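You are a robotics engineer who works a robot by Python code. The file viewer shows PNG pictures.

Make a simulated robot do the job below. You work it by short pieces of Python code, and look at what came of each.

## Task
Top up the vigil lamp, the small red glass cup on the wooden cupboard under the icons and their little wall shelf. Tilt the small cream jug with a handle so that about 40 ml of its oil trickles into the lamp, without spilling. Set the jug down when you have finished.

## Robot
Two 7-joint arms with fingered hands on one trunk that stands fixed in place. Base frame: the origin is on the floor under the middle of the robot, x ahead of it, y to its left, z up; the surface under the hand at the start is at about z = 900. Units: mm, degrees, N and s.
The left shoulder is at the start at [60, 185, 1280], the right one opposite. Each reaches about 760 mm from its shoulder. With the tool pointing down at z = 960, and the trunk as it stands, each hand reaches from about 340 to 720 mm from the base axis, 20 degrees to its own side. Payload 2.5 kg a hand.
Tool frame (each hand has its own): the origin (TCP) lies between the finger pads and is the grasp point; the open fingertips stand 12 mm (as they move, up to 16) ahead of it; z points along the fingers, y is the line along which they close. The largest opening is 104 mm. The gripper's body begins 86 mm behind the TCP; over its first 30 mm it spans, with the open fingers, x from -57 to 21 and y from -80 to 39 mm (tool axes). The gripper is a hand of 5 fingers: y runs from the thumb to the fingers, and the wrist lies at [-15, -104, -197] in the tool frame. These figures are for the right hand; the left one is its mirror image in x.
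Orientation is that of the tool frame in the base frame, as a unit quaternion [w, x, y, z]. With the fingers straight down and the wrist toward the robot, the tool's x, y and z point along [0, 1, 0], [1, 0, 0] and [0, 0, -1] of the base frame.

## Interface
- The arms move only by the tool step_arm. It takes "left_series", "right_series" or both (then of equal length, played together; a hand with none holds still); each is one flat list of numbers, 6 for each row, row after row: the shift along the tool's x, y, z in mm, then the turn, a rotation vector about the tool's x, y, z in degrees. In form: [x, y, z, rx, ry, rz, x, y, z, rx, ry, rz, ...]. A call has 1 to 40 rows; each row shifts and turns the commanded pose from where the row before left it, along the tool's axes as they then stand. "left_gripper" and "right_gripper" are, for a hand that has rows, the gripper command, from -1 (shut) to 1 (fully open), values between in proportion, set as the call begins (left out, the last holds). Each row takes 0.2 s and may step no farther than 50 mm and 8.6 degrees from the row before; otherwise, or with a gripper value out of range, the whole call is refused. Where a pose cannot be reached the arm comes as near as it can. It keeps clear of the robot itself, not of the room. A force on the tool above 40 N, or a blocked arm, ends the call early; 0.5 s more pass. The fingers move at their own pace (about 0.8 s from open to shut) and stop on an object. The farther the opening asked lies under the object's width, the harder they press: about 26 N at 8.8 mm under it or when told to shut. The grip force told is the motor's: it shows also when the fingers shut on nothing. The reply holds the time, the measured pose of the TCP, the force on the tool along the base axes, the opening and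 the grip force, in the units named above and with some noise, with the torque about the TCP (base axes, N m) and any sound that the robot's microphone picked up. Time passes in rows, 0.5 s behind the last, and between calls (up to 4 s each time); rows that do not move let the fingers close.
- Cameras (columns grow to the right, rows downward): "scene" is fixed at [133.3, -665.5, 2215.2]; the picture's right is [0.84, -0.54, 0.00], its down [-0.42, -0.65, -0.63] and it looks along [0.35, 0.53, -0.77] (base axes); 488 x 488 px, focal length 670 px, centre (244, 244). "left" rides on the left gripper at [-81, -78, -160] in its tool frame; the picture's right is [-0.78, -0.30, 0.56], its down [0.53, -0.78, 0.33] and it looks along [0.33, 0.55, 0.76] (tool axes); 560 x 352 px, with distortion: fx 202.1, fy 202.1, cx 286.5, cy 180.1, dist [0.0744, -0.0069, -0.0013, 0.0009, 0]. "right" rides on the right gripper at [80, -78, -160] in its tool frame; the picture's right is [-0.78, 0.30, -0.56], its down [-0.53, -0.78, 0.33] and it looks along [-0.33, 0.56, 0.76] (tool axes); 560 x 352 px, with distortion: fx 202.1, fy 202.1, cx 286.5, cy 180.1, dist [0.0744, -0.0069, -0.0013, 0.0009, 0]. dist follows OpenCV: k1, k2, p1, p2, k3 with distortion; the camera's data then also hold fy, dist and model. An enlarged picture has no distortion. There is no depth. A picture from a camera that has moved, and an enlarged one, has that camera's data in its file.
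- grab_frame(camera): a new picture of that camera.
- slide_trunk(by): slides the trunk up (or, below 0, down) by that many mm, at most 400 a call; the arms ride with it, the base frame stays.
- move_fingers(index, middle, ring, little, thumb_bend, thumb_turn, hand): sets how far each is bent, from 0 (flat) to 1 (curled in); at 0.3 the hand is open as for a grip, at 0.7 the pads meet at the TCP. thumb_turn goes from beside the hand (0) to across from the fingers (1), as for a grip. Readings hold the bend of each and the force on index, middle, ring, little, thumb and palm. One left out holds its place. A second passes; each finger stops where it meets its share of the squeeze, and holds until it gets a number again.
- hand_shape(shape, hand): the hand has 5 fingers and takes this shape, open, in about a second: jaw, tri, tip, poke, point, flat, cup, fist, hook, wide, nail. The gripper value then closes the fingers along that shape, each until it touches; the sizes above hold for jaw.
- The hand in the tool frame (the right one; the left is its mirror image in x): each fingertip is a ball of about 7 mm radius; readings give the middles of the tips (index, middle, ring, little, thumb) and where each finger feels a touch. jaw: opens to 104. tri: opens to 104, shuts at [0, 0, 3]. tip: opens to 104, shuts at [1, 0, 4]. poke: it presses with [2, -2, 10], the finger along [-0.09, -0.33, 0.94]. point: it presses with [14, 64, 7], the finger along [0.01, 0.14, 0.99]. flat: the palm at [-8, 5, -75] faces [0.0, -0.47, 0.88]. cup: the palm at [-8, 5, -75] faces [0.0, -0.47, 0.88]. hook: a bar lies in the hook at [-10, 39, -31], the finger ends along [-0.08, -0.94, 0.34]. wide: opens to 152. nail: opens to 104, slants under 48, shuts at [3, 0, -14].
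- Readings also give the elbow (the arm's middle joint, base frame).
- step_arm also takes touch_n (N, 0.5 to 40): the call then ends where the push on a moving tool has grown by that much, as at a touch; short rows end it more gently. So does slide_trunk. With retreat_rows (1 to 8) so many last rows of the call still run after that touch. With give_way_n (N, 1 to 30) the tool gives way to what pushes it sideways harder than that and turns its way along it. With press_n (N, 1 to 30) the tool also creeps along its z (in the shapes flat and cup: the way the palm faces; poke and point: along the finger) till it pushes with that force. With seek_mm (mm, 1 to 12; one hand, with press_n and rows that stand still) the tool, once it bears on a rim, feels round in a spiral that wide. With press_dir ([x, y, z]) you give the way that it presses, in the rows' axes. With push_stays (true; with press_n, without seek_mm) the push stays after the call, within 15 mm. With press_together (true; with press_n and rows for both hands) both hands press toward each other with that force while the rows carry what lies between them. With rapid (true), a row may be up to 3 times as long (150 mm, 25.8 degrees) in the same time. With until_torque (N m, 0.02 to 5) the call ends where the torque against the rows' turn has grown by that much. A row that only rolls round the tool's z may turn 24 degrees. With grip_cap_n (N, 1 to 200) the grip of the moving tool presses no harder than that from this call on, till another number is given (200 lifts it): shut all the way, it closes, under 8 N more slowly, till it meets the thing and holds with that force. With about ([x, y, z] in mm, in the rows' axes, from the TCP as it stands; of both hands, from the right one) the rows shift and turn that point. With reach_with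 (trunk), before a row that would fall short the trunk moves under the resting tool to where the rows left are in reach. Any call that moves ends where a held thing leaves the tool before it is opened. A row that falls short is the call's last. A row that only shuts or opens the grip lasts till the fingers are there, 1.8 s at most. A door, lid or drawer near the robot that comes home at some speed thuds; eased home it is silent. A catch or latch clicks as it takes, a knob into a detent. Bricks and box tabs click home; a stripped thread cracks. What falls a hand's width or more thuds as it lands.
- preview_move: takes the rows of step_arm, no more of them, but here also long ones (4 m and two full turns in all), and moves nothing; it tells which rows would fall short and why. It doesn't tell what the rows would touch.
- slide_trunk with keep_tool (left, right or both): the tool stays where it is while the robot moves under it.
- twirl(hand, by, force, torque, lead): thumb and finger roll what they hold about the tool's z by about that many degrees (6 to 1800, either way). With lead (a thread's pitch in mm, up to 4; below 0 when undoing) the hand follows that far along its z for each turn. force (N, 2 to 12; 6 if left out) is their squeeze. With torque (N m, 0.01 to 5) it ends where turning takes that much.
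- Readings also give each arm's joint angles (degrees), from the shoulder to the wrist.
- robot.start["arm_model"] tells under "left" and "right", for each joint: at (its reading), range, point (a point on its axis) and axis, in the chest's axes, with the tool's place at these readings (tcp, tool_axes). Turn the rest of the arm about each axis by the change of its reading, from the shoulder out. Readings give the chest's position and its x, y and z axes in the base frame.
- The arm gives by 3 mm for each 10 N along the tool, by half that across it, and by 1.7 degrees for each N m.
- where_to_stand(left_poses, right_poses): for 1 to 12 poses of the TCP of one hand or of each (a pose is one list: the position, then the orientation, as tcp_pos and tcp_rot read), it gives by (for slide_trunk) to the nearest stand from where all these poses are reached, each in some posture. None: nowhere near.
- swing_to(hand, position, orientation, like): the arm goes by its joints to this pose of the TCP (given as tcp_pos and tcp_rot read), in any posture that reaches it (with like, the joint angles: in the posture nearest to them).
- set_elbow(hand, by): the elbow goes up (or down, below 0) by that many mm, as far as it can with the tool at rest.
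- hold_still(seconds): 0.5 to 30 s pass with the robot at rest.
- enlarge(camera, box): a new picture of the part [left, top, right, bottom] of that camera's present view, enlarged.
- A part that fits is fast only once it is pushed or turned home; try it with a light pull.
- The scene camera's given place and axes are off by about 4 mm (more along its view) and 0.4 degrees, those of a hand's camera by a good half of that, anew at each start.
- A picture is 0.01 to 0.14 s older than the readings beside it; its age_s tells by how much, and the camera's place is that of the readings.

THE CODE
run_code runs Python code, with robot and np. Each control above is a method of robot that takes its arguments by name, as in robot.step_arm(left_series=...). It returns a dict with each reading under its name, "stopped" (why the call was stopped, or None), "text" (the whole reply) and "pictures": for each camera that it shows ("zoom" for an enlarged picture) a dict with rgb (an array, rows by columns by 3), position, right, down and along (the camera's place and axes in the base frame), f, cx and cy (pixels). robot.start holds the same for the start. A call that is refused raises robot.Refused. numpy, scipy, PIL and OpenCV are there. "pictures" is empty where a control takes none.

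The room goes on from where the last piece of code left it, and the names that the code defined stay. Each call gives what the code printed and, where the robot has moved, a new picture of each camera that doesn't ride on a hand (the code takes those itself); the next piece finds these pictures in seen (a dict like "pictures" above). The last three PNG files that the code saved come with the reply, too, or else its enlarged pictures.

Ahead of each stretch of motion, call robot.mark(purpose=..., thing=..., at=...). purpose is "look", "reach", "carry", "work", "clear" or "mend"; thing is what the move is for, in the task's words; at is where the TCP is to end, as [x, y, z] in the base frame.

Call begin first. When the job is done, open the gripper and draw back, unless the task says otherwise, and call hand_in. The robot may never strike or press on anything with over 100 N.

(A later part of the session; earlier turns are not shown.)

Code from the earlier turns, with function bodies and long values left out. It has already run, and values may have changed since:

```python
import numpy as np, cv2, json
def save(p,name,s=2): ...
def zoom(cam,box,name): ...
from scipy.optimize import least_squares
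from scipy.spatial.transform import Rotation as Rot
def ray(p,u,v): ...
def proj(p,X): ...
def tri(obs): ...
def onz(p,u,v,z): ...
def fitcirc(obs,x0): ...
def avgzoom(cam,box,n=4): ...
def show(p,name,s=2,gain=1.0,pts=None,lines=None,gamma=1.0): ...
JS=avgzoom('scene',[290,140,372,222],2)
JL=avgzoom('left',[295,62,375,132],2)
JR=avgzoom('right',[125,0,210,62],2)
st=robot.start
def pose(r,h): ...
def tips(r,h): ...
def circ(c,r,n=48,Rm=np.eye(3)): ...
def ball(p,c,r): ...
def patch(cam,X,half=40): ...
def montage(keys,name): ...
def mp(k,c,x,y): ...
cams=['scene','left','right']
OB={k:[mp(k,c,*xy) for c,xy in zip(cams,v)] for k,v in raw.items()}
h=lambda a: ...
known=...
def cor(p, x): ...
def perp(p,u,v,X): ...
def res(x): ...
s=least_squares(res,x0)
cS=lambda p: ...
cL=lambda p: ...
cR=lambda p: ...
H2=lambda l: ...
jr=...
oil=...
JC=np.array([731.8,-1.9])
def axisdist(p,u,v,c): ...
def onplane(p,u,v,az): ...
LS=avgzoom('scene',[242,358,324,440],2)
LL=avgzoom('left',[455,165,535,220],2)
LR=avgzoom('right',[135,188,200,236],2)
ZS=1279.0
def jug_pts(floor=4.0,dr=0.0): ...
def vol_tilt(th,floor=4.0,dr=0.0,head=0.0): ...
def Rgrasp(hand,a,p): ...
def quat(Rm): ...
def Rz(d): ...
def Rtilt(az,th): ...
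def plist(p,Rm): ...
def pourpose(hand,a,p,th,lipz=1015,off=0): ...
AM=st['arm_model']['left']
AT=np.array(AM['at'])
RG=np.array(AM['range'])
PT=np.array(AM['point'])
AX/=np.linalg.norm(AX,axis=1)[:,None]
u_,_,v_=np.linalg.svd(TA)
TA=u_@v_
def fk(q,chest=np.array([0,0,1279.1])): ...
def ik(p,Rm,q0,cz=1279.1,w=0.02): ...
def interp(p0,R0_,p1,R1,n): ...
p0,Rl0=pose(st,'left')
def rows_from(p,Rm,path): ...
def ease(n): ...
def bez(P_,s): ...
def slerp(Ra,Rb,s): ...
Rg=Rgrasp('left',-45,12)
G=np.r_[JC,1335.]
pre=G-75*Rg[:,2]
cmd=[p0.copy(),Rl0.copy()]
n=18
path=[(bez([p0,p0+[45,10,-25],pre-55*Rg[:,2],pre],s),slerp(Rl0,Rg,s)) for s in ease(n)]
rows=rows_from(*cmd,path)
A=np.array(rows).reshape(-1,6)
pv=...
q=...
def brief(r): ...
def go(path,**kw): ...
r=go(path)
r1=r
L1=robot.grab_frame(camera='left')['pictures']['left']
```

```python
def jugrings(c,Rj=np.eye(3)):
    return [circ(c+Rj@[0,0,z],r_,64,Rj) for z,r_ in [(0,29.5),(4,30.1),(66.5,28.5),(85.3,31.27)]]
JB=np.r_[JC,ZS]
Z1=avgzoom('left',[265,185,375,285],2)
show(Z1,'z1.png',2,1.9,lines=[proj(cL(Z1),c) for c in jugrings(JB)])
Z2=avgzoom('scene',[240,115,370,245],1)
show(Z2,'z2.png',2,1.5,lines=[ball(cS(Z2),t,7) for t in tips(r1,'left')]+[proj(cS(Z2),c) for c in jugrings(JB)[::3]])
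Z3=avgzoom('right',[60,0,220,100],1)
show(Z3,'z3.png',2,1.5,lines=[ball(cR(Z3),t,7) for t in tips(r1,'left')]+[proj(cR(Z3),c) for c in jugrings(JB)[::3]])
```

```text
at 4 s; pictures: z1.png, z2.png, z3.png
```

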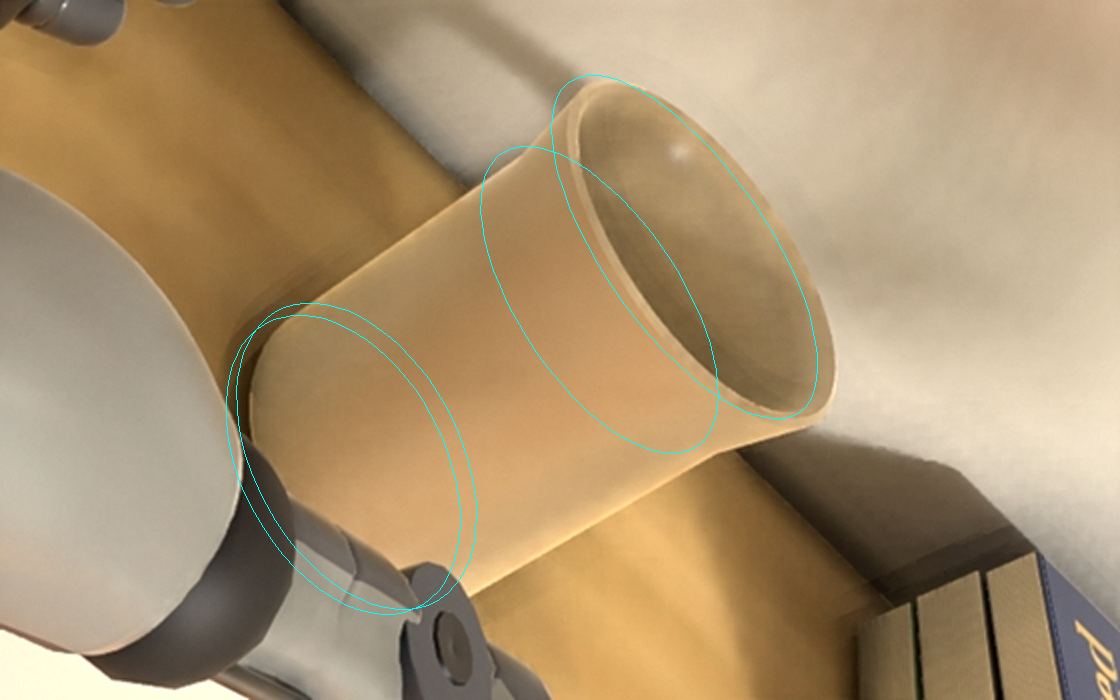

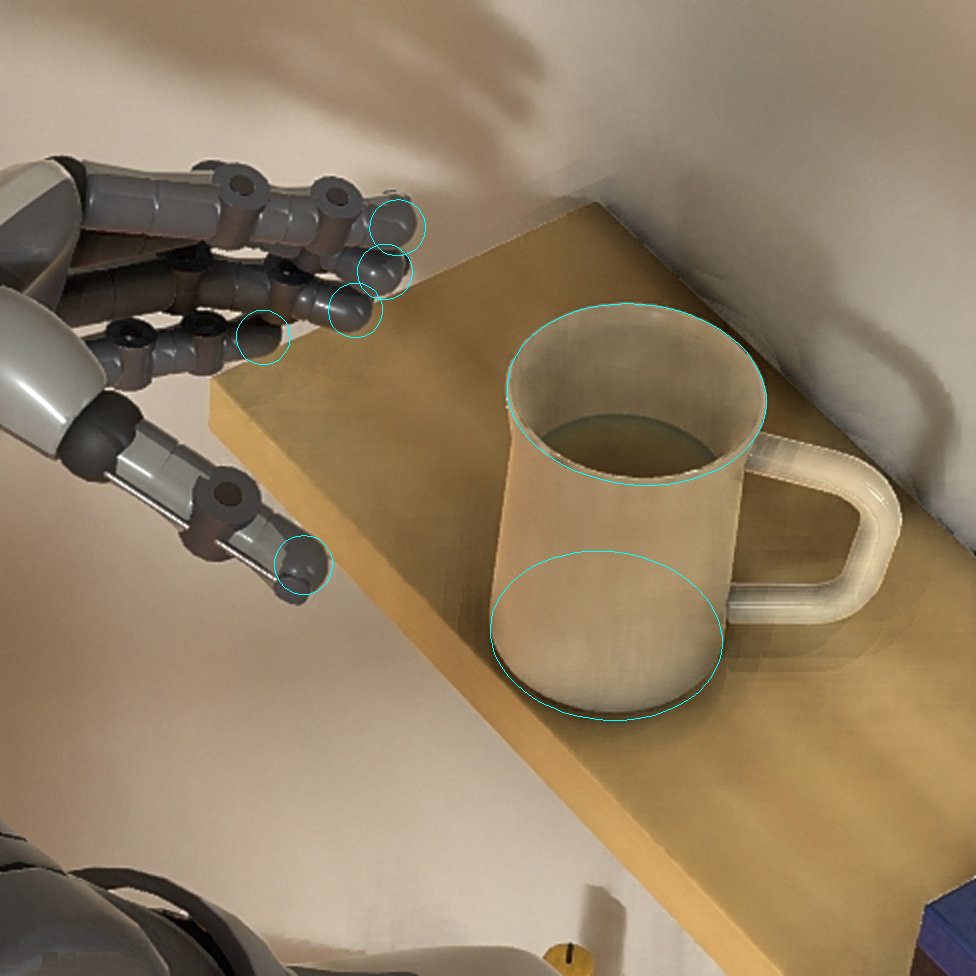

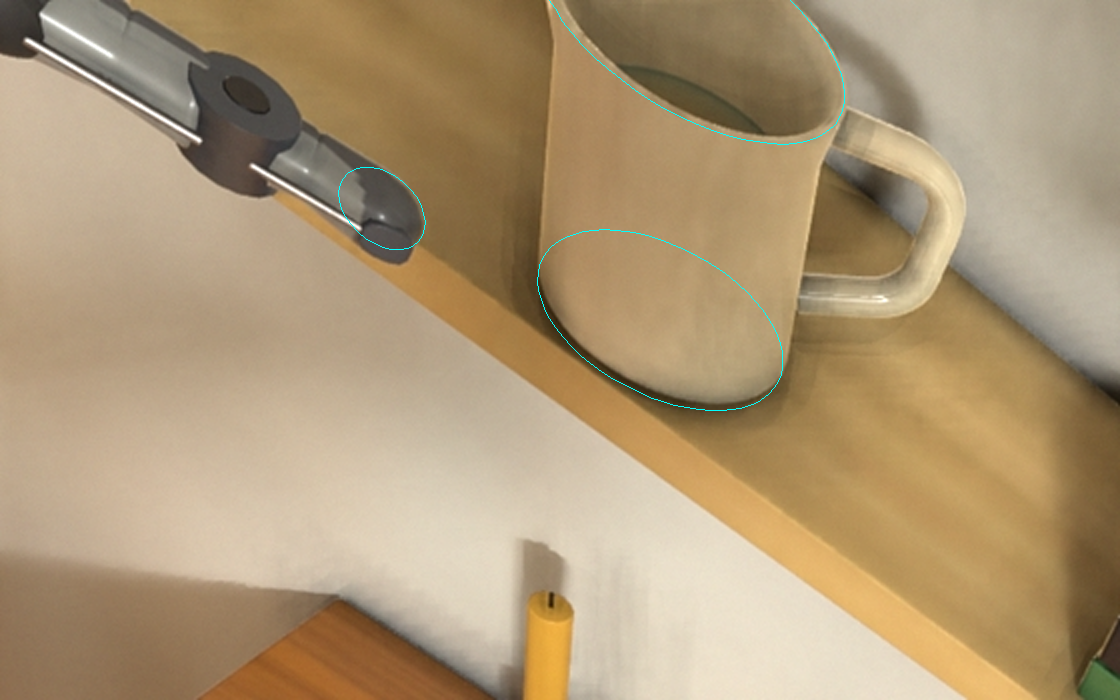

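```python
t1=tips(r1,'left')
known2=known+[('scene',Z2,h(393),h(222),t1[0]),('scene',Z2,h(380),h(268),t1[1]),('scene',Z2,h(351),h(307),t1[2]),('scene',Z2,h(257),h(333),t1[3]),('scene',Z2,h(300),h(561),t1[4]),('right',Z3,h(378),h(206),t1[4])]
rimobs=[('scene',JS,jr[0][1]),('left',JL,jr[1][1]),('right',JR,jr[2][1]),('left1',Z1,H2([(567,140),(580,92),(612,78),(680,108),(760,190),(815,285),(837,370),(825,413),(790,421),(720,390),(640,310),(585,215)]))]
def circres(p,pts,c,rad):
    out=[]
    t=np.linspace(0,2*np.pi,361);C=proj(p,c+np.c_[rad*np.cos(t),rad*np.sin(t),0*t]);sc=np.linalg.norm(c-p['position'])/p['f']
    for u,v in pts:
        d=C-[u,v];i=np.argmin((d[:-1]**2).sum(1));tt=C[(i+1)%360]-C[(i-1)%360];tt/=np.linalg.norm(tt)
        out.append((d[i,0]*tt[1]-d[i,1]*tt[0])*sc)
    return out
nl=18+3*len(OB)
def res2(x):
    global known
    k0=known;known=known2;r=list(res(x[:nl]));known=k0
    C={c:x[6*i:6*i+6] for i,c in enumerate(cams)};C['left1']=C['left']+x[nl+4:nl+10]
    r+=list(x[nl+4:nl+10]/[.7,.7,.7,.15,.15,.15])
    for c,p,pts in rimobs:r+=[v/.35 for v in circres(cor(p,C[c]),pts,x[nl:nl+3],x[nl+3])]
    r+=list(perp(cor(Z1,C['left1']),h(1036),h(553),x[18+3*6:21+3*6])/.5)
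    return np.array(r)
s2=least_squares(res2,np.r_[s.x,JC,1364.3,31.3,np.zeros(6)],diff_step=None)
CC={c:s2.x[6*i:6*i+6] for i,c in enumerate(cams)}
print(CC,s2.cost,s2.x[nl:])
for i,k in enumerate(OB):print(k,s2.x[18+3*i:21+3*i])
print('lamp rim',fitcirc([(cS(LS),H2([(278,440),(480,256),(688,450),(490,631)])),(cL(LL),H2([(305,320),(560,158),(824,350),(560,515)])),(cR(LR),H2([(354,345),(565,170),(750,320),(545,510)]))],[536,-178,970,35]))
print('oil',fitcirc([(cS(JS),oil[0][1]),(cL(JL),oil[1][1]),(cR(JR),oil[2][1])],[740,0,1320,27])[0])
print('wick foot',tri([(cS(LS),h(466),h(608)),(cL(LL),h(500),h(423)),(cR(LR),h(520),h(403))]))
```

```text
{'scene': array([-3.03, -3.69,  0.31, -0.06, -0.08,  0.1 ]), 'left': array([ 5.01, -1.62, -0.04,  0.01, -0.02,  0.2 ]), 'right': array([ 2.12,  0.62, -0.72, -0.13, -0.  ,  0.06])} 29.605198157522466 [ 731.51   -2.98 1364.9    31.31   -0.79    0.1     0.54   -0.02   -0.2     0.01]
wick [ 535.88 -177.94  964.2 ]
screw [609.81 -68.29 909.4 ]
candR [ 789.37 -300.31 1045.44]
candL [ 790.3    59.39 1045.16]
snuf [ 659.53 -190.42  930.19]
bookFL [ 709.5  -146.95 1330.09]
bookBL [ 807.83 -145.96 1329.89]
shelfFL [ 700.55  129.17 1278.63]
lamp rim (array([ 536.06, -177.9 ,  970.59,   34.7 ]), array([ 0.33,  0.17,  0.12,  0.2 ,  0.14, -0.19,  0.18, -0.13, -0.23, -0.2 , -0.01, -0.38]))
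oil [ 731.81   -2.96 1332.09   25.79]
wick foot (array([ 535.64, -177.95,  906.98]), array([0.16, 0.47, 0.36]))
at 4 s; pictures: none, as the robot has not moved
```

```python
JC=np.array([731.6,-3.0]);ZS=1279.6;LC=np.array([536.0,-177.9]);JB=np.r_[JC,ZS]
G=np.r_[JC,1335.5]
robot.mark(purpose='reach',thing='small cream jug',at=[float(v) for v in G])
c0=cmd[0].copy()
r=go([(c0+(G-c0)*s_,Rg) for s_ in ease(8)],left_gripper=0.7)
Z1=avgzoom('left',[245,160,395,290],1)
show(Z1,'z1.png',2,1.9,lines=[proj(cL(Z1),c) for c in jugrings(JB)])
Z2=avgzoom('scene',[260,125,370,235],1)
show(Z2,'z2.png',2,1.5,lines=[ball(cS(Z2),t,7) for t in tips(r,'left')]+[proj(cS(Z2),c) for c in jugrings(JB)[::3]])
p_,R_=pose(r,'left');print('jug axis in tool',R_.T@(np.r_[JC,p_[2]]-p_));print(tips(r,'left'))
```

```text
t 5.9 stopped None
  left_tcp_pos [731.0, -5.4, 1334.3]
  left_tcp_rot [0.579, 0.297, 0.719, -0.243]
  left_wrist_force [-0.3, 0.7, 0.5]
  left_moment [0.0, 0.05, 0.0]
  left_width 89.4
  left_grip_force 0.0
  left_finger forces [0.1, 0.0, 0.0, 0.0, 0.0, 0.1]
  left_fingertips [[-5.9, 51.4, 3.7], [11.4, 52.0, 4.3], [27.5, 52.0, 0.0], [42.9, 51.7, -15.9], [0.5, -51.8, 2.5]]
  left_joint angles [80.7, 6.3, -48.2, 58.5, 12.7, -49.3, 122.2]
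  left_elbow [329.4, 200.2, 1251.6]
  chest position [1.1, -0.6, 1281.0]
  right_tcp_pos [455.4, -273.4, 1486.6]
  err [-0.6 -2.4 -1.2] [-0.09  0.35 -0.14]
jug axis in tool [ 0.26  2.12 -1.25]
[[ 770.88   27.43 1339.  ]
 [ 769.08   29.96 1321.96]
 [ 763.66   35.29 1307.13]
 [ 750.15   48.35 1295.44]
 [ 695.93  -43.6  1333.57]]
at 6 s; pictures: scene, z1.png, z2.png
```

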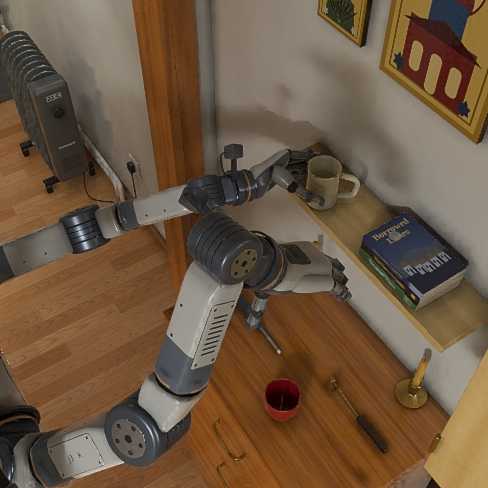

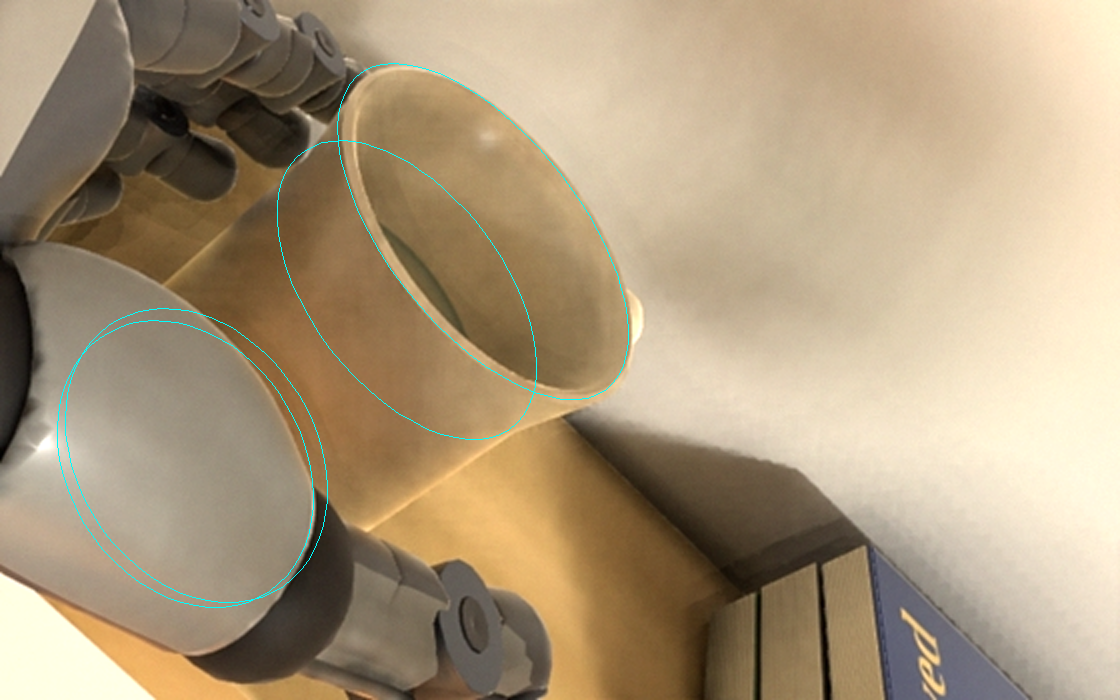

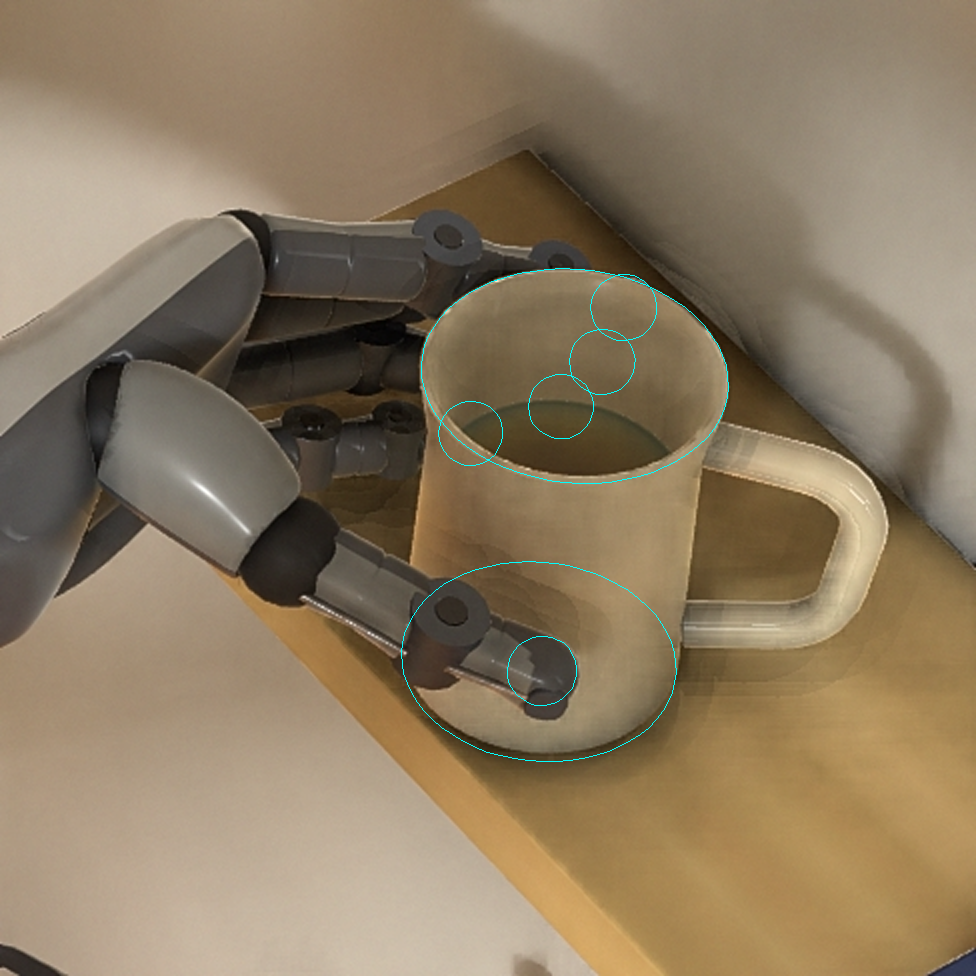

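```python
cmd[0],cmd[1]=pose(r,'left')
Gc=cmd[0]+2.0*cmd[1][:,1];Rc=cmd[1].copy()
r=go([(Gc,Rc)]*6,left_gripper=-1,grip_cap_n=20)
rg=r
for k in r:
    if 'touch' in k or 'mean' in k or 'bend' in k: print(k,r[k])
Z1=avgzoom('left',[245,160,395,290],1)
show(Z1,'z1.png',2,1.9,lines=[proj(cL(Z1),c) for c in jugrings(JB)])
Z2=avgzoom('scene',[260,125,370,235],1)
show(Z2,'z2.png',2,1.5,lines=[proj(cS(Z2),c) for c in jugrings(JB)[::3]])
```

```text
t 7.6 stopped None
  left_tcp_pos [732.6, -2.1, 1334.4]
  left_tcp_rot [0.58, 0.296, 0.72, -0.242]
  left_wrist_force [-0.3, 0.8, 0.0]
  left_moment [-0.02, -0.01, 0.0]
  left_width 53.5
  left_grip_force 0.2
  left_finger forces [0.4, 1.8, 0.1, 0.0, 1.8, 0.1]
  left_fingertips [[-5.6, 31.7, 4.1], [10.5, 31.7, 4.8], [26.5, 34.0, -0.8], [42.9, 31.8, -12.3], [0.0, -36.3, 2.7]]
  left_joint angles [80.8, 6.4, -48.1, 58.0, 12.9, -48.9, 121.9]
  left_elbow [327.3, 197.5, 1251.5]
  chest position [1.1, -0.5, 1281.0]
  right_tcp_pos [455.5, -273.3, 1486.6]
  err [0.2 1.9 0.1] [ 0.01 -0.02  0.21]
  > left_mean force: [0.03, -0.15, -0.12]
  > left_touch: [[-5.8, 26.6, 4.2], [11.2, 26.8, 5.0], -, -, [0.4, -29.9, 3.0]]
  > right_mean force: [-0.37, 0.02, -0.04]
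left_mean force [0.03, -0.15, -0.12]
left_bend [0.5, 0.5, 0.5, 0.53, 0.48, 1.0]
left_touch [[-5.8, 26.6, 4.2], [11.2, 26.8, 5.0], None, None, [0.4, -29.9, 3.0]]
right_mean force [-0.37, 0.02, -0.04]
right_bend [0.3, 0.3, 0.3, 0.3, 0.3, 0.97]
at 8 s; pictures: scene, z1.png, z2.png
```

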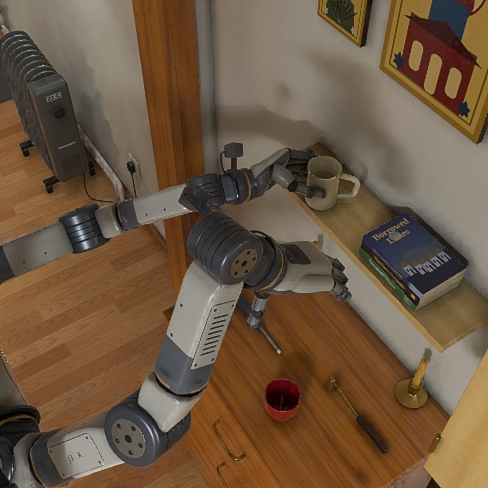

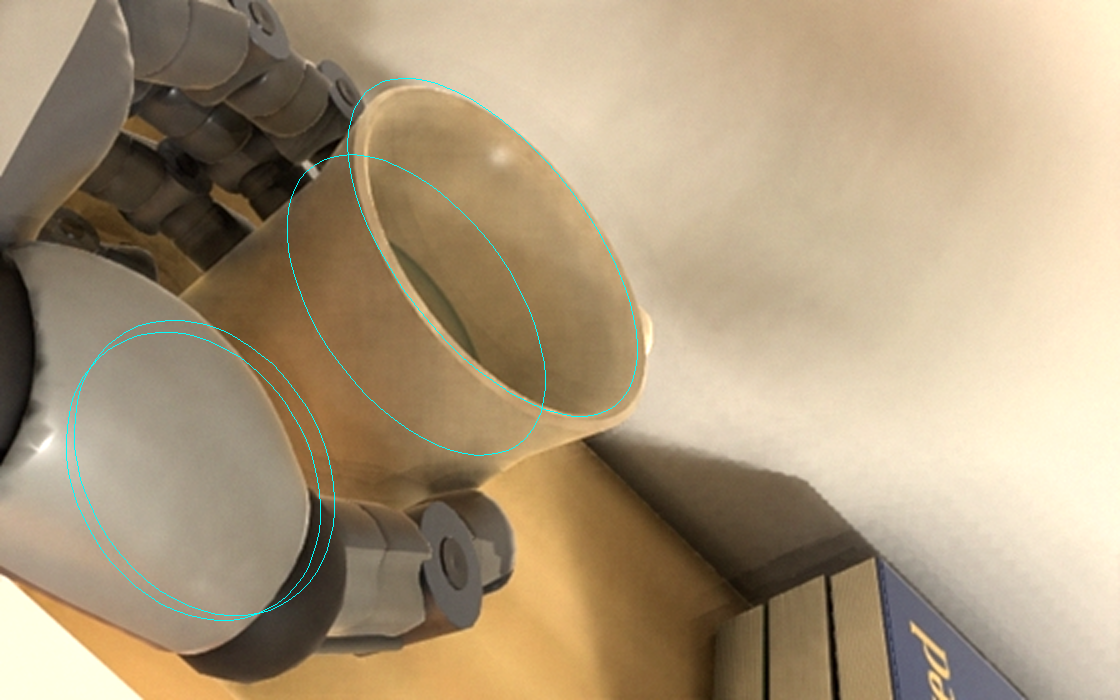

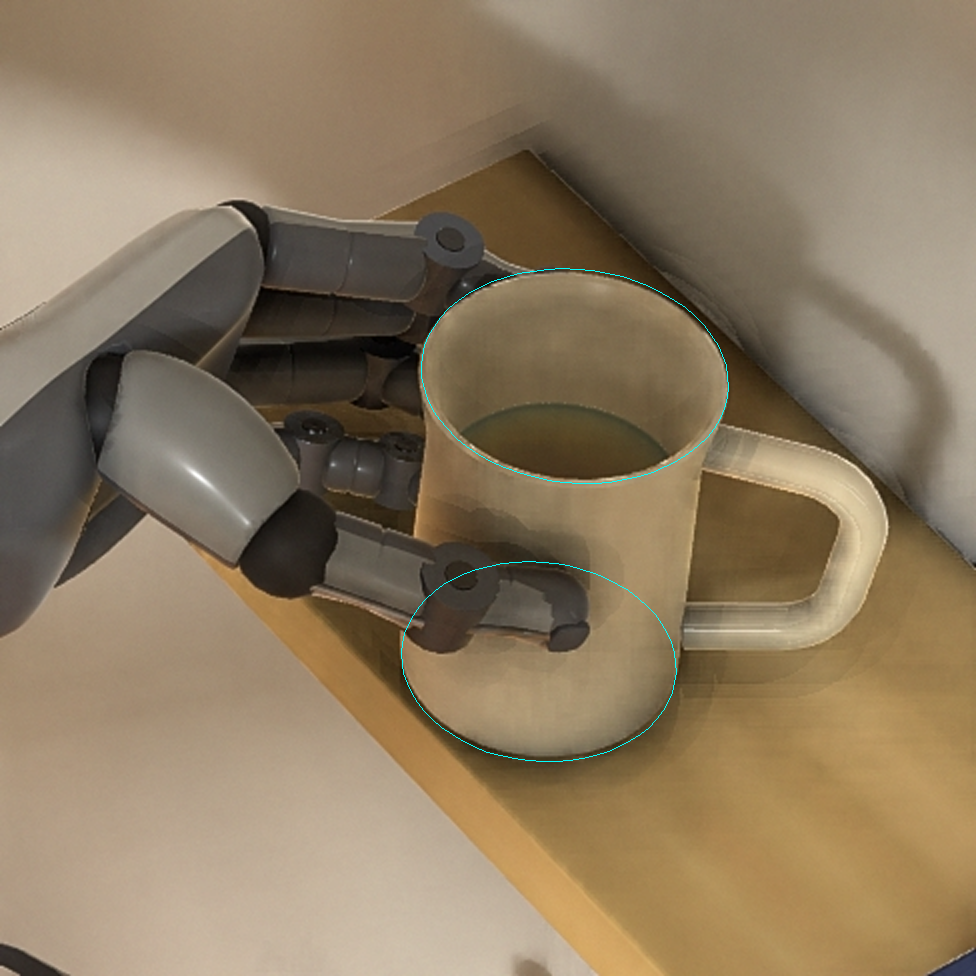

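```python
r=robot.hold_still(seconds=1.5);brief(r);rg=r
```

```text
t 9.1 stopped None
  left_tcp_pos [732.7, -2.3, 1334.4]
  left_tcp_rot [0.579, 0.298, 0.719, -0.242]
  left_wrist_force [0.0, 0.4, 1.0]
  left_moment [0.06, -0.08, -0.01]
  left_width 46.6
  left_grip_force 19.7
  left_finger forces [10.0, 7.8, 2.4, 0.3, 20.1, 0.0]
  left_fingertips [[-5.9, 31.7, 3.6], [11.9, 31.0, 3.3], [27.4, 31.6, -0.2], [43.9, 26.8, -11.7], [-1.1, -34.8, 3.2]]
  left_joint angles [80.8, 6.4, -48.1, 58.0, 12.9, -48.9, 121.9]
  left_elbow [327.3, 197.5, 1251.5]
  chest position [1.2, -0.6, 1281.0]
  right_tcp_pos [455.5, -273.4, 1486.5]
  err [0.3 1.7 0.1] [ 0.15 -0.06 -0.02]
  > left_mean force: [0.33, 0.16, 0.09]
  > left_touch: [[-6.2, 26.3, 4.0], [10.3, 26.9, 4.1], [28.2, 27.1, 0.4], -, [-0.9, -30.1, 3.3]]
  > right_mean force: [0.3, 0.14, -0.27]
at 9 s; pictures: scene
```

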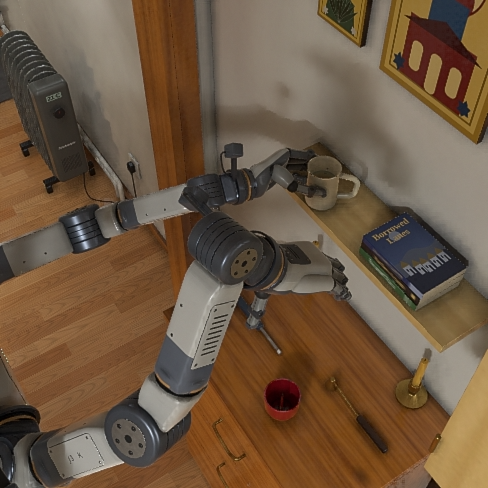

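```python
cmd[0],cmd[1]=np.array([732.65,-2.2,1334.4]),pose(rg,'left')[1]
Gc,Rc=cmd[0].copy(),cmd[1].copy()
# jug in the tool frame (bottom centre, axes)
JT_p=Rc.T@(np.r_[731.4,-3.6,ZS]-Gc);JT_R=Rc.T.copy()
AZ=-120.
dv=np.array([np.cos(np.radians(AZ)),np.sin(np.radians(AZ)),0]);lat=np.cross([0,0,1],dv)
def tool_for(lip,th):
    T=Rtilt(AZ,th);Rt=T@JT_R.T
    c=lip-T@(31.3*dv+[0,0,85.3]);return c-Rt@JT_p,Rt
def lip_at(th):
    back=np.interp(th,[0,20,42,50,62],[48,28,11,10,9]);z=np.interp(th,[0,20,42,50,62,66],[1083,1052,1021,1015,1010,1009])
    return np.r_[LC,z]-back*dv+9*lat*1.0
hand_balls=[((0,-36,3),9),((0,-42,3),6),((0,-47,-22),13),((0,-50,-60),13),((0,-45,-90),20),((44,28,-12),8),((48,45,-50),12),((20,-60,-110),30),((15,-68,-149),42),((15,-104,-197),55),((-81,-78,-160),28)]
lamp_rim=np.vstack([circ(np.r_[LC,z],37.8,90) for z in (970.6,960,950,940)]+[np.r_[LC,970.5][None]])
def clear(pp,Rt):
    dl=min(np.linalg.norm(lamp_rim-(pp+Rt@c),axis=1).min()-r_ for c,r_ in hand_balls)
    def dbox(X):return np.hypot(max(446-X[0],0),max(X[2]-903,0))
    dc=min(dbox(pp+Rt@c)-r_ for c,r_ in hand_balls)
    Xj=(lamp_rim-(pp+Rt@JT_p))@(Rt@JT_R);rr=np.hypot(Xj[:,0],Xj[:,1])-np.interp(Xj[:,2],[0,66.5,85.3],[30.1,28.5,31.3]);zz=np.maximum(-Xj[:,2],Xj[:,2]-85.3)
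    dj=np.hypot(np.maximum(rr,0),np.maximum(zz,0)).min()
    return round(dl,1),round(dj,1),round(dc,1)
DZ=-300
q=np.array(rg['left_joint angles'])
pp,RR=tool_for(lip_at(0),0);PRE=pp-[0,0,DZ]
for a_,b_ in interp(Gc,Rc,PRE,RR,4):q,e=ik(a_,b_,q,1281)
for th in (0,10,20,30,42,50,56,62,66):
    pp,RR=tool_for(lip_at(th),th);q,e=ik(pp,RR,q,1281+DZ);P_=fk(q,np.array([0,0,1281+DZ]))[2]
    print(th,pp.round(0),'hand/lamp, jug/lamp, hand/cupboard',clear(pp,RR),q.round(0),round(e,1),'elb',P_[3].round(0),'wr',P_[5].round(0))
print(lat,PRE)
cpath=[(bez([Gc,Gc+[0,0,32],Gc+[-50,-20,24],PRE+[30,20,0],PRE],s_),Rc) for s_ in ease(14)]
print(np.array([c[0] for c in cpath]).round(0))
print(robot.preview_move(left_series=rows_from(*cmd,cpath+[(tool_for(lip_at(t),t)[0]-[0,0,DZ],tool_for(lip_at(t),t)[1]) for t in (10,20,30,42,50,56,62,66)]))['text'])
```

```text
0 [ 585. -112. 1053.] hand/lamp, jug/lamp, hand/cupboard (np.float64(72.8), np.float64(29.6), np.float64(101.0)) [ 76.  -2. -52.  90.  -0. -84. 133.] 0.0 elb [324. 158. 926.] wr [ 373.  -47. 1080.]
10 [ 582. -117. 1043.] hand/lamp, jug/lamp, hand/cupboard (np.float64(57.0), np.float64(21.2), np.float64(97.9)) [ 76.  -1. -57.  91.  -4. -83. 129.] 0.0 elb [324. 163. 926.] wr [ 368.  -55. 1062.]
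20 [ 579. -122. 1035.] hand/lamp, jug/lamp, hand/cupboard (np.float64(42.0), np.float64(20.4), np.float64(95.6)) [ 76.  -0. -62.  92.  -8. -82. 126.] 0.0 elb [325. 167. 926.] wr [ 364.  -62. 1044.]
30 [ 576. -127. 1028.] hand/lamp, jug/lamp, hand/cupboard (np.float64(28.8), np.float64(20.6), np.float64(84.1)) [ 77.   1. -66.  93. -11. -80. 122.] 0.0 elb [325. 171. 928.] wr [ 361.  -68. 1027.]
42 [ 572. -134. 1021.] hand/lamp, jug/lamp, hand/cupboard (np.float64(14.3), np.float64(16.2), np.float64(71.3)) [ 78.   2. -72.  93. -16. -79. 117.] 0.0 elb [326. 174. 932.] wr [ 357.  -74. 1008.]
50 [ 571. -135. 1021.] hand/lamp, jug/lamp, hand/cupboard (np.float64(10.1), np.float64(18.6), np.float64(68.4)) [ 79.   3. -75.  93. -18. -78. 113.] 0.0 elb [327. 178. 937.] wr [ 358.  -73. 1001.]
56 [ 571. -136. 1023.] hand/lamp, jug/lamp, hand/cupboard (np.float64(9.1), np.float64(21.4), np.float64(68.4)) [ 81.   3. -77.  93. -19. -76. 110.] 0.0 elb [328. 181. 941.] wr [358. -72. 997.]
62 [ 570. -138. 1025.] hand/lamp, jug/lamp, hand/cupboard (np.float64(8.5), np.float64(23.8), np.float64(68.5)) [ 82.   4. -78.  93. -20. -75. 107.] 0.0 elb [328. 184. 946.] wr [359. -71. 994.]
66 [ 569. -139. 1027.] hand/lamp, jug/lamp, hand/cupboard (np.float64(8.9), np.float64(25.9), np.float64(68.5)) [ 82.   4. -80.  93. -21. -74. 105.] 0.0 elb [329. 185. 949.] wr [359. -70. 993.]
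[ 0.87 -0.5   0.  ] [ 584.69 -112.32 1352.5 ]
[[ 733.   -2. 1336.]
 [ 732.   -3. 1341.]
 [ 729.   -4. 1346.]
 [ 722.   -8. 1352.]
 [ 710.  -14. 1355.]
 [ 695.  -25. 1357.]
 [ 675.  -39. 1357.]
 [ 654.  -56. 1356.]
 [ 634.  -72. 1355.]
 [ 616.  -88. 1354.]
 [ 602.  -99. 1353.]
 [ 592. -107. 1353.]
 [ 586. -111. 1353.]
 [ 585. -112. 1353.]]
every row is in reach
left fingertips at the last pose, as now bent (base frame): [[585.0, -140.0, 1355.0], [590.0, -125.0, 1349.0], [591.0, -109.0, 1346.0], [583.0, -91.0, 1339.0], [558.0, -149.0, 1296.0]]
at 9 s; pictures: scene
```

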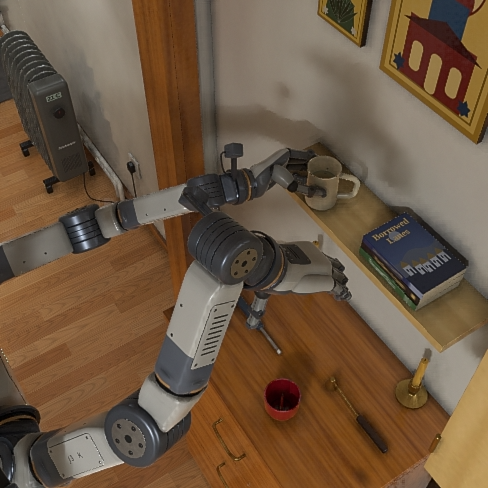

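```python
robot.mark(purpose='carry',thing='small cream jug',at=[float(v) for v in PRE+[0,0,DZ]])
r=go(cpath)
p_,R_=pose(r,'left')
def jug_now(r):
    p_,R_=pose(r,'left');return p_+R_@JT_p,R_@JT_R
Z1=avgzoom('left',[245,160,395,290],1)
show(Z1,'z1.png',2,1.7,lines=[proj(cL(Z1),c) for c in jugrings(*jug_now(r))])
def zoom_at(cam,X,hw,hh=None,n=1):
    b=robot.grab_frame(camera=cam)['pictures'][cam];u,v=proj(cor(b,CC[cam]),np.array(X,float))[0]
    H_,W_=b['rgb'].shape[:2];hh=hh or hw
    l=int(np.clip(u-hw,0,W_-2*hw));t=int(np.clip(v-hh,0,H_-2*hh))
    return avgzoom(cam,[l,t,l+2*hw,t+2*hh],n)
Z3=zoom_at('right',p_,80,55)
show(Z3,'z3.png',2,1.4,lines=[proj(cR(Z3),c) for c in jugrings(*jug_now(r))[::3]])
```

```text
t 12.1 stopped None
  left_tcp_pos [583.8, -112.9, 1352.4]
  left_tcp_rot [0.58, 0.296, 0.719, -0.242]
  left_wrist_force [0.0, 0.6, -2.0]
  left_moment [0.04, 0.01, 0.0]
  left_width 46.2
  left_grip_force 19.9
  left_finger forces [9.7, 7.7, 2.4, 0.4, 20.2, 0.0]
  left_fingertips [[-4.7, 31.1, 3.7], [11.9, 31.0, 3.3], [28.1, 32.5, 0.3], [43.9, 26.8, -11.7], [0.0, -35.1, 3.6]]
  left_joint angles [78.1, -0.9, -54.7, 90.3, 2.1, -84.0, 135.9]
  left_elbow [326.3, 165.5, 1234.7]
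  chest position [1.3, -0.2, 1281.0]
  right_tcp_pos [455.6, -273.5, 1486.5]
  err [-0.9 -0.6 -0.1] [-0.17 -0.03  0.19]
  > left_touch: [[-4.7, 26.5, 3.8], [11.1, 26.8, 4.6], [27.8, 27.4, -0.2], [43.9, 21.1, -10.4], [0.4, -29.4, 3.1]]
at 12 s; pictures: scene, z1.png, z3.png
```

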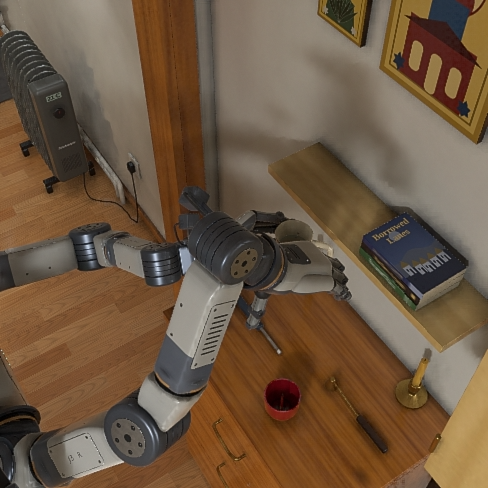

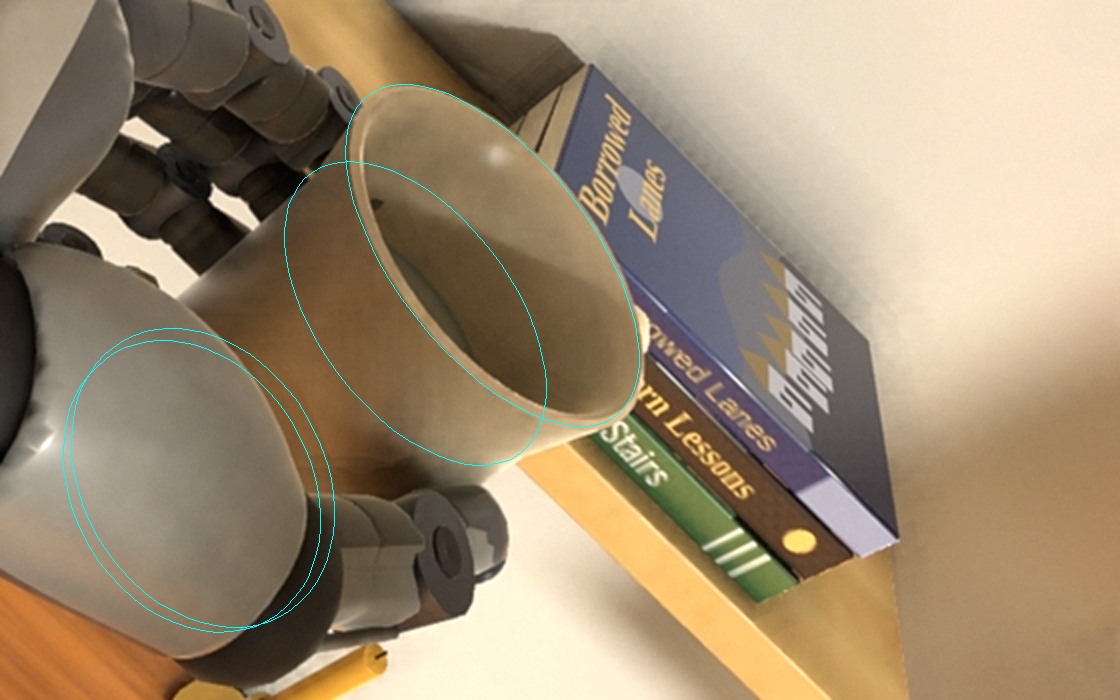

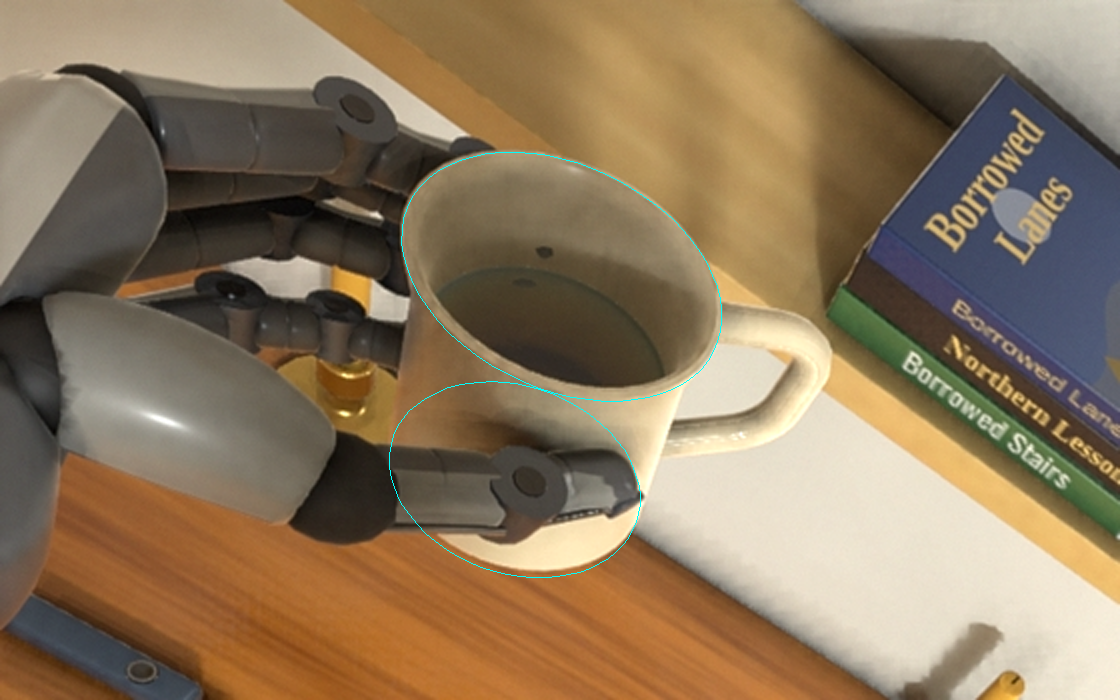

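```python
pa,_=pose(r,'left')
robot.mark(purpose='carry',thing='small cream jug',at=[float(v) for v in PRE+[0,0,DZ]])
r=robot.slide_trunk(by=DZ)
cmd[0]=cmd[0]+[0,0,DZ];brief(r)
r=robot.hold_still(seconds=4);brief(r);rw0=r
Z3=zoom_at('right',np.r_[LC,970]+[15,25,0],80,55,2)
lamprings=[circ(np.r_[LC,970.6],34.7),circ(np.r_[LC,907.5],23)]
show(Z3,'z3.png',2,1.4,lines=[proj(cR(Z3),c) for c in jugrings(*jug_now(r))[::3]+lamprings])
Z1=avgzoom('left',[200,130,480,352],1)
show(Z1,'z1.png',2,1.5,lines=[proj(cL(Z1),c) for c in jugrings(*jug_now(r))[::3]+lamprings[:1]])
```

```text
t 16.4 stopped None
  left_tcp_pos [584.1, -114.3, 1054.1]
  left_tcp_rot [0.579, 0.297, 0.719, -0.242]
  left_wrist_force [0.3, 0.4, -3.2]
  left_moment [0.03, 0.0, -0.03]
  left_width 45.7
  left_grip_force 20.9
  left_finger forces [9.6, 7.4, 2.4, 0.0, 19.3, 0.0]
  left_fingertips [[-4.7, 31.1, 3.7], [11.9, 31.0, 3.3], [27.0, 31.9, 0.2], [43.9, 26.8, -11.7], [0.0, -35.1, 3.6]]
  left_joint angles [78.3, -0.9, -54.7, 90.2, 2.4, -83.9, 136.0]
  left_elbow [326.7, 163.5, 935.5]
  chest position [0.3, -1.2, 980.3]
  right_tcp_pos [456.2, -273.5, 1185.7]
  err [-0.6 -2.   1.6] [-0.07  0.03  0.08]
  > left_touch: [[-4.9, 26.1, 4.0], [10.7, 25.6, 3.9], [26.6, 26.5, 0.3], -, [0.0, -29.8, 2.8]]
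t 20.4 stopped None
  left_tcp_pos [583.9, -112.2, 1051.1]
  left_tcp_rot [0.579, 0.297, 0.72, -0.242]
  left_wrist_force [-1.5, 0.3, -1.6]
  left_moment [0.03, 0.02, 0.01]
  left_width 45.7
  left_grip_force 20.1
  left_finger forces [9.6, 7.4, 2.4, 0.2, 19.3, 0.0]
  left_fingertips [[-5.5, 29.5, 4.5], [11.9, 31.0, 3.3], [27.0, 31.9, 0.2], [43.9, 26.8, -11.7], [0.0, -35.1, 3.6]]
  left_joint angles [78.2, -0.8, -54.8, 90.2, 2.4, -83.9, 136.0]
  left_elbow [326.7, 163.5, 935.5]
  chest position [0.4, -1.2, 980.3]
  right_tcp_pos [454.5, -273.7, 1186.2]
  err [-0.8  0.1 -1.4] [-0.04  0.09  0.12]
  > left_mean force: [0.05, -0.17, -1.69]
  > left_touch: [[-5.7, 25.8, 4.2], [11.1, 25.9, 4.0], [27.3, 27.3, -1.0], -, [0.0, -30.2, 2.7]]
  > right_mean force: [0.03, 0.07, 0.04]
at 20 s; pictures: scene, z3.png, z1.png
```

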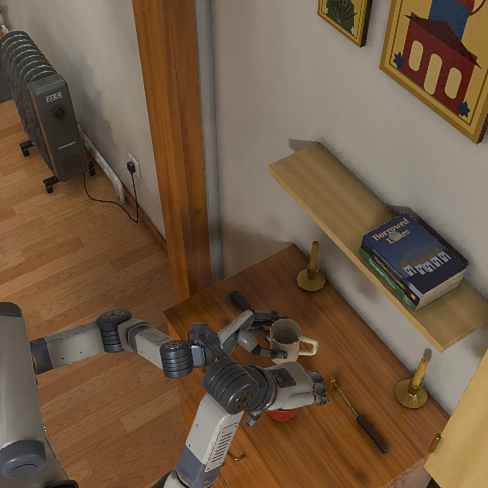

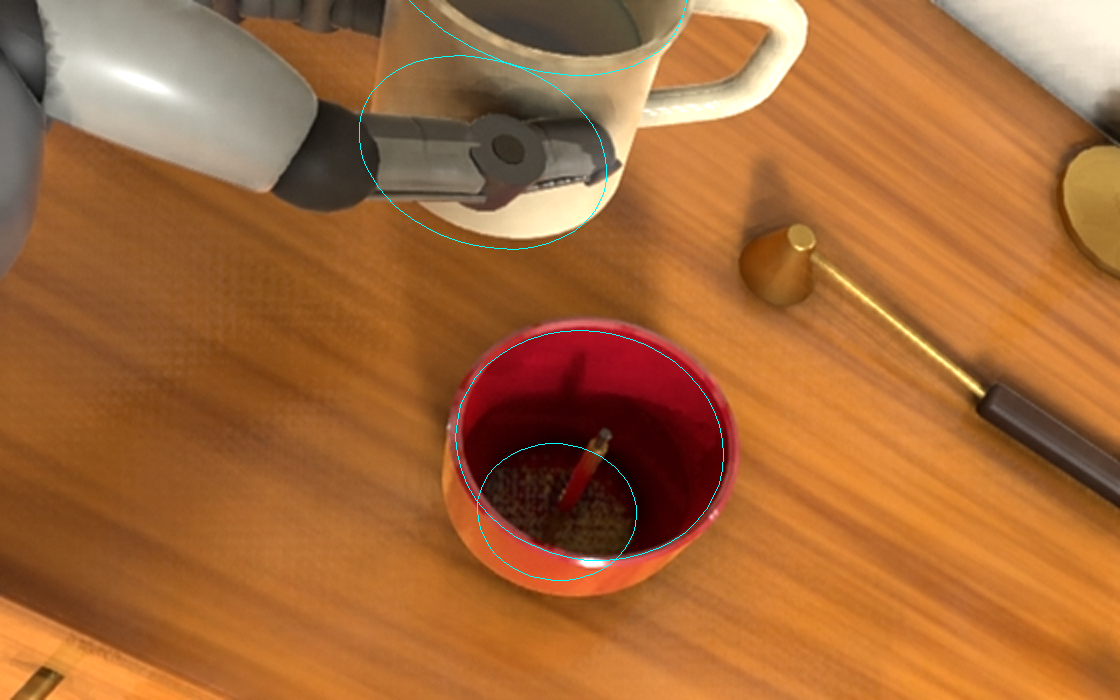

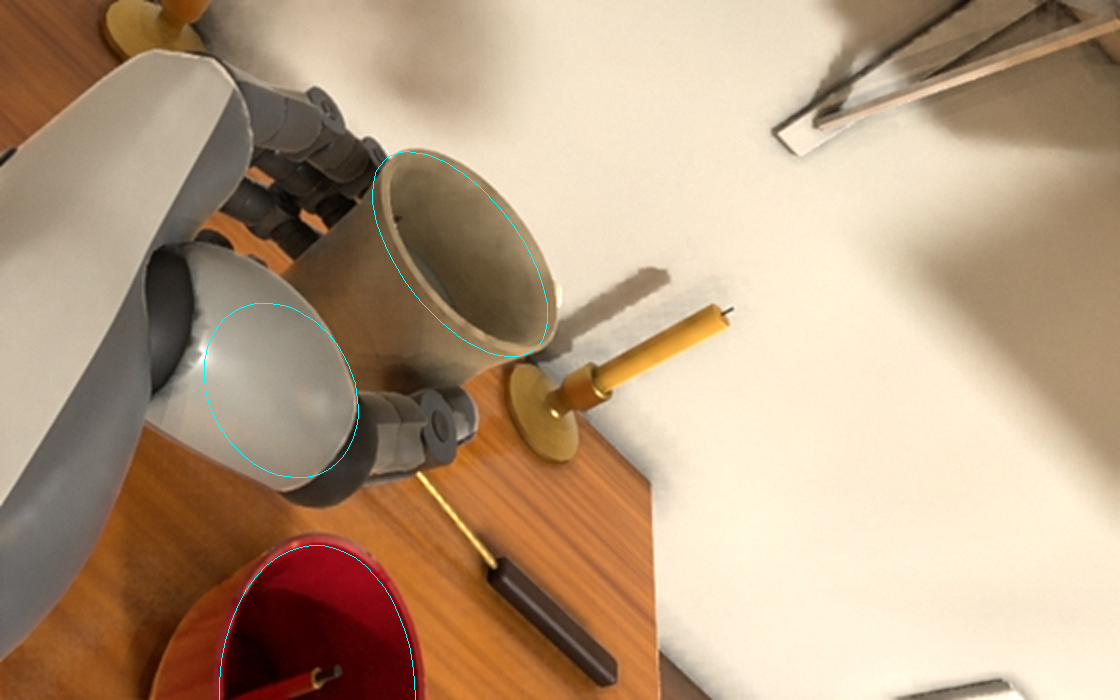

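```python
from scipy.interpolate import PchipInterpolator
_b=PchipInterpolator([0,20,42,50,62,70],[48,28,11,10,9,9]);_z=PchipInterpolator([0,20,42,50,62,70],[1083,1052,1022,1016,1011,1010])
def lip_at(th):return np.r_[LC,float(_z(th))]-float(_b(th))*dv+9*lat
OFF=np.array([0.7,0.9,0.2])  # command minus measured
def tpath(ths):return [(tool_for(lip_at(t),t)[0]+OFF*min(1,t/20),tool_for(lip_at(t),t)[1]) for t in ths]
robot.mark(purpose='work',thing='pour oil from the jug into the vigil lamp',at=[float(v) for v in tool_for(lip_at(61),61)[0]])
r=go(tpath(42*ease(14)))
def report(r):
    c,Rj=jug_now(r);rim=circ(c+Rj@[0,0,85.3],31.3,361,Rj);lp=rim[np.argmin(rim[:,2])]
    print('tilt',np.degrees(np.arccos(Rj[2,2])).round(2),'lip',lp.round(1),'rel lamp',(lp[:2]-LC).round(1))
report(r)
Z3=zoom_at('right',np.r_[LC,985]+[10,15,0],62,42,2)
show(Z3,'z3.png',2,1.4,lines=[proj(cR(Z3),c) for c in jugrings(*jug_now(r))[3:]+lamprings[:1]])
Z1=avgzoom('left',[240,160,440,340],1)
show(Z1,'z1.png',2,1.5,lines=[proj(cL(Z1),c) for c in jugrings(*jug_now(r))[3:]+lamprings[:1]])
Z2=avgzoom('scene',[235,325,335,425],1)
show(Z2,'z2.png',2,1.5,lines=[proj(cS(Z2),c) for c in jugrings(*jug_now(r))[::3]+lamprings[:1]])
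```

```text
t 23.5 stopped None
  left_tcp_pos [573.2, -134.9, 1020.6]
  left_tcp_rot [0.578, 0.498, 0.645, 0.051]
  left_wrist_force [-0.2, -0.4, -1.9]
  left_moment [-0.03, 0.01, 0.0]
  left_width 45.7
  left_grip_force 19.9
  left_finger forces [9.4, 6.7, 2.1, 0.1, 19.6, 0.0]
  left_fingertips [[-5.5, 29.5, 4.5], [11.9, 31.0, 3.3], [27.0, 31.9, 0.2], [43.9, 26.8, -11.7], [-0.5, -34.8, 2.8]]
  left_joint angles [81.8, 2.5, -76.2, 92.5, -13.0, -80.3, 121.8]
  left_elbow [329.5, 177.8, 953.0]
  chest position [-0.7, 0.4, 984.1]
  right_tcp_pos [454.7, -274.0, 1185.8]
  err [ 0.4 -1.7 -1.1] [-0.27  0.04  0.4 ]
  > left_touch: [[-5.2, 26.0, 4.3], [11.0, 26.2, 4.3], [26.8, 26.2, 0.5], -, [-1.0, -29.9, 2.2]]
tilt 41.75 lip [ 550.6 -173.9 1021.3] rel lamp [14.6  4. ]
at 24 s; pictures: scene, z3.png, z1.png, z2.png
```

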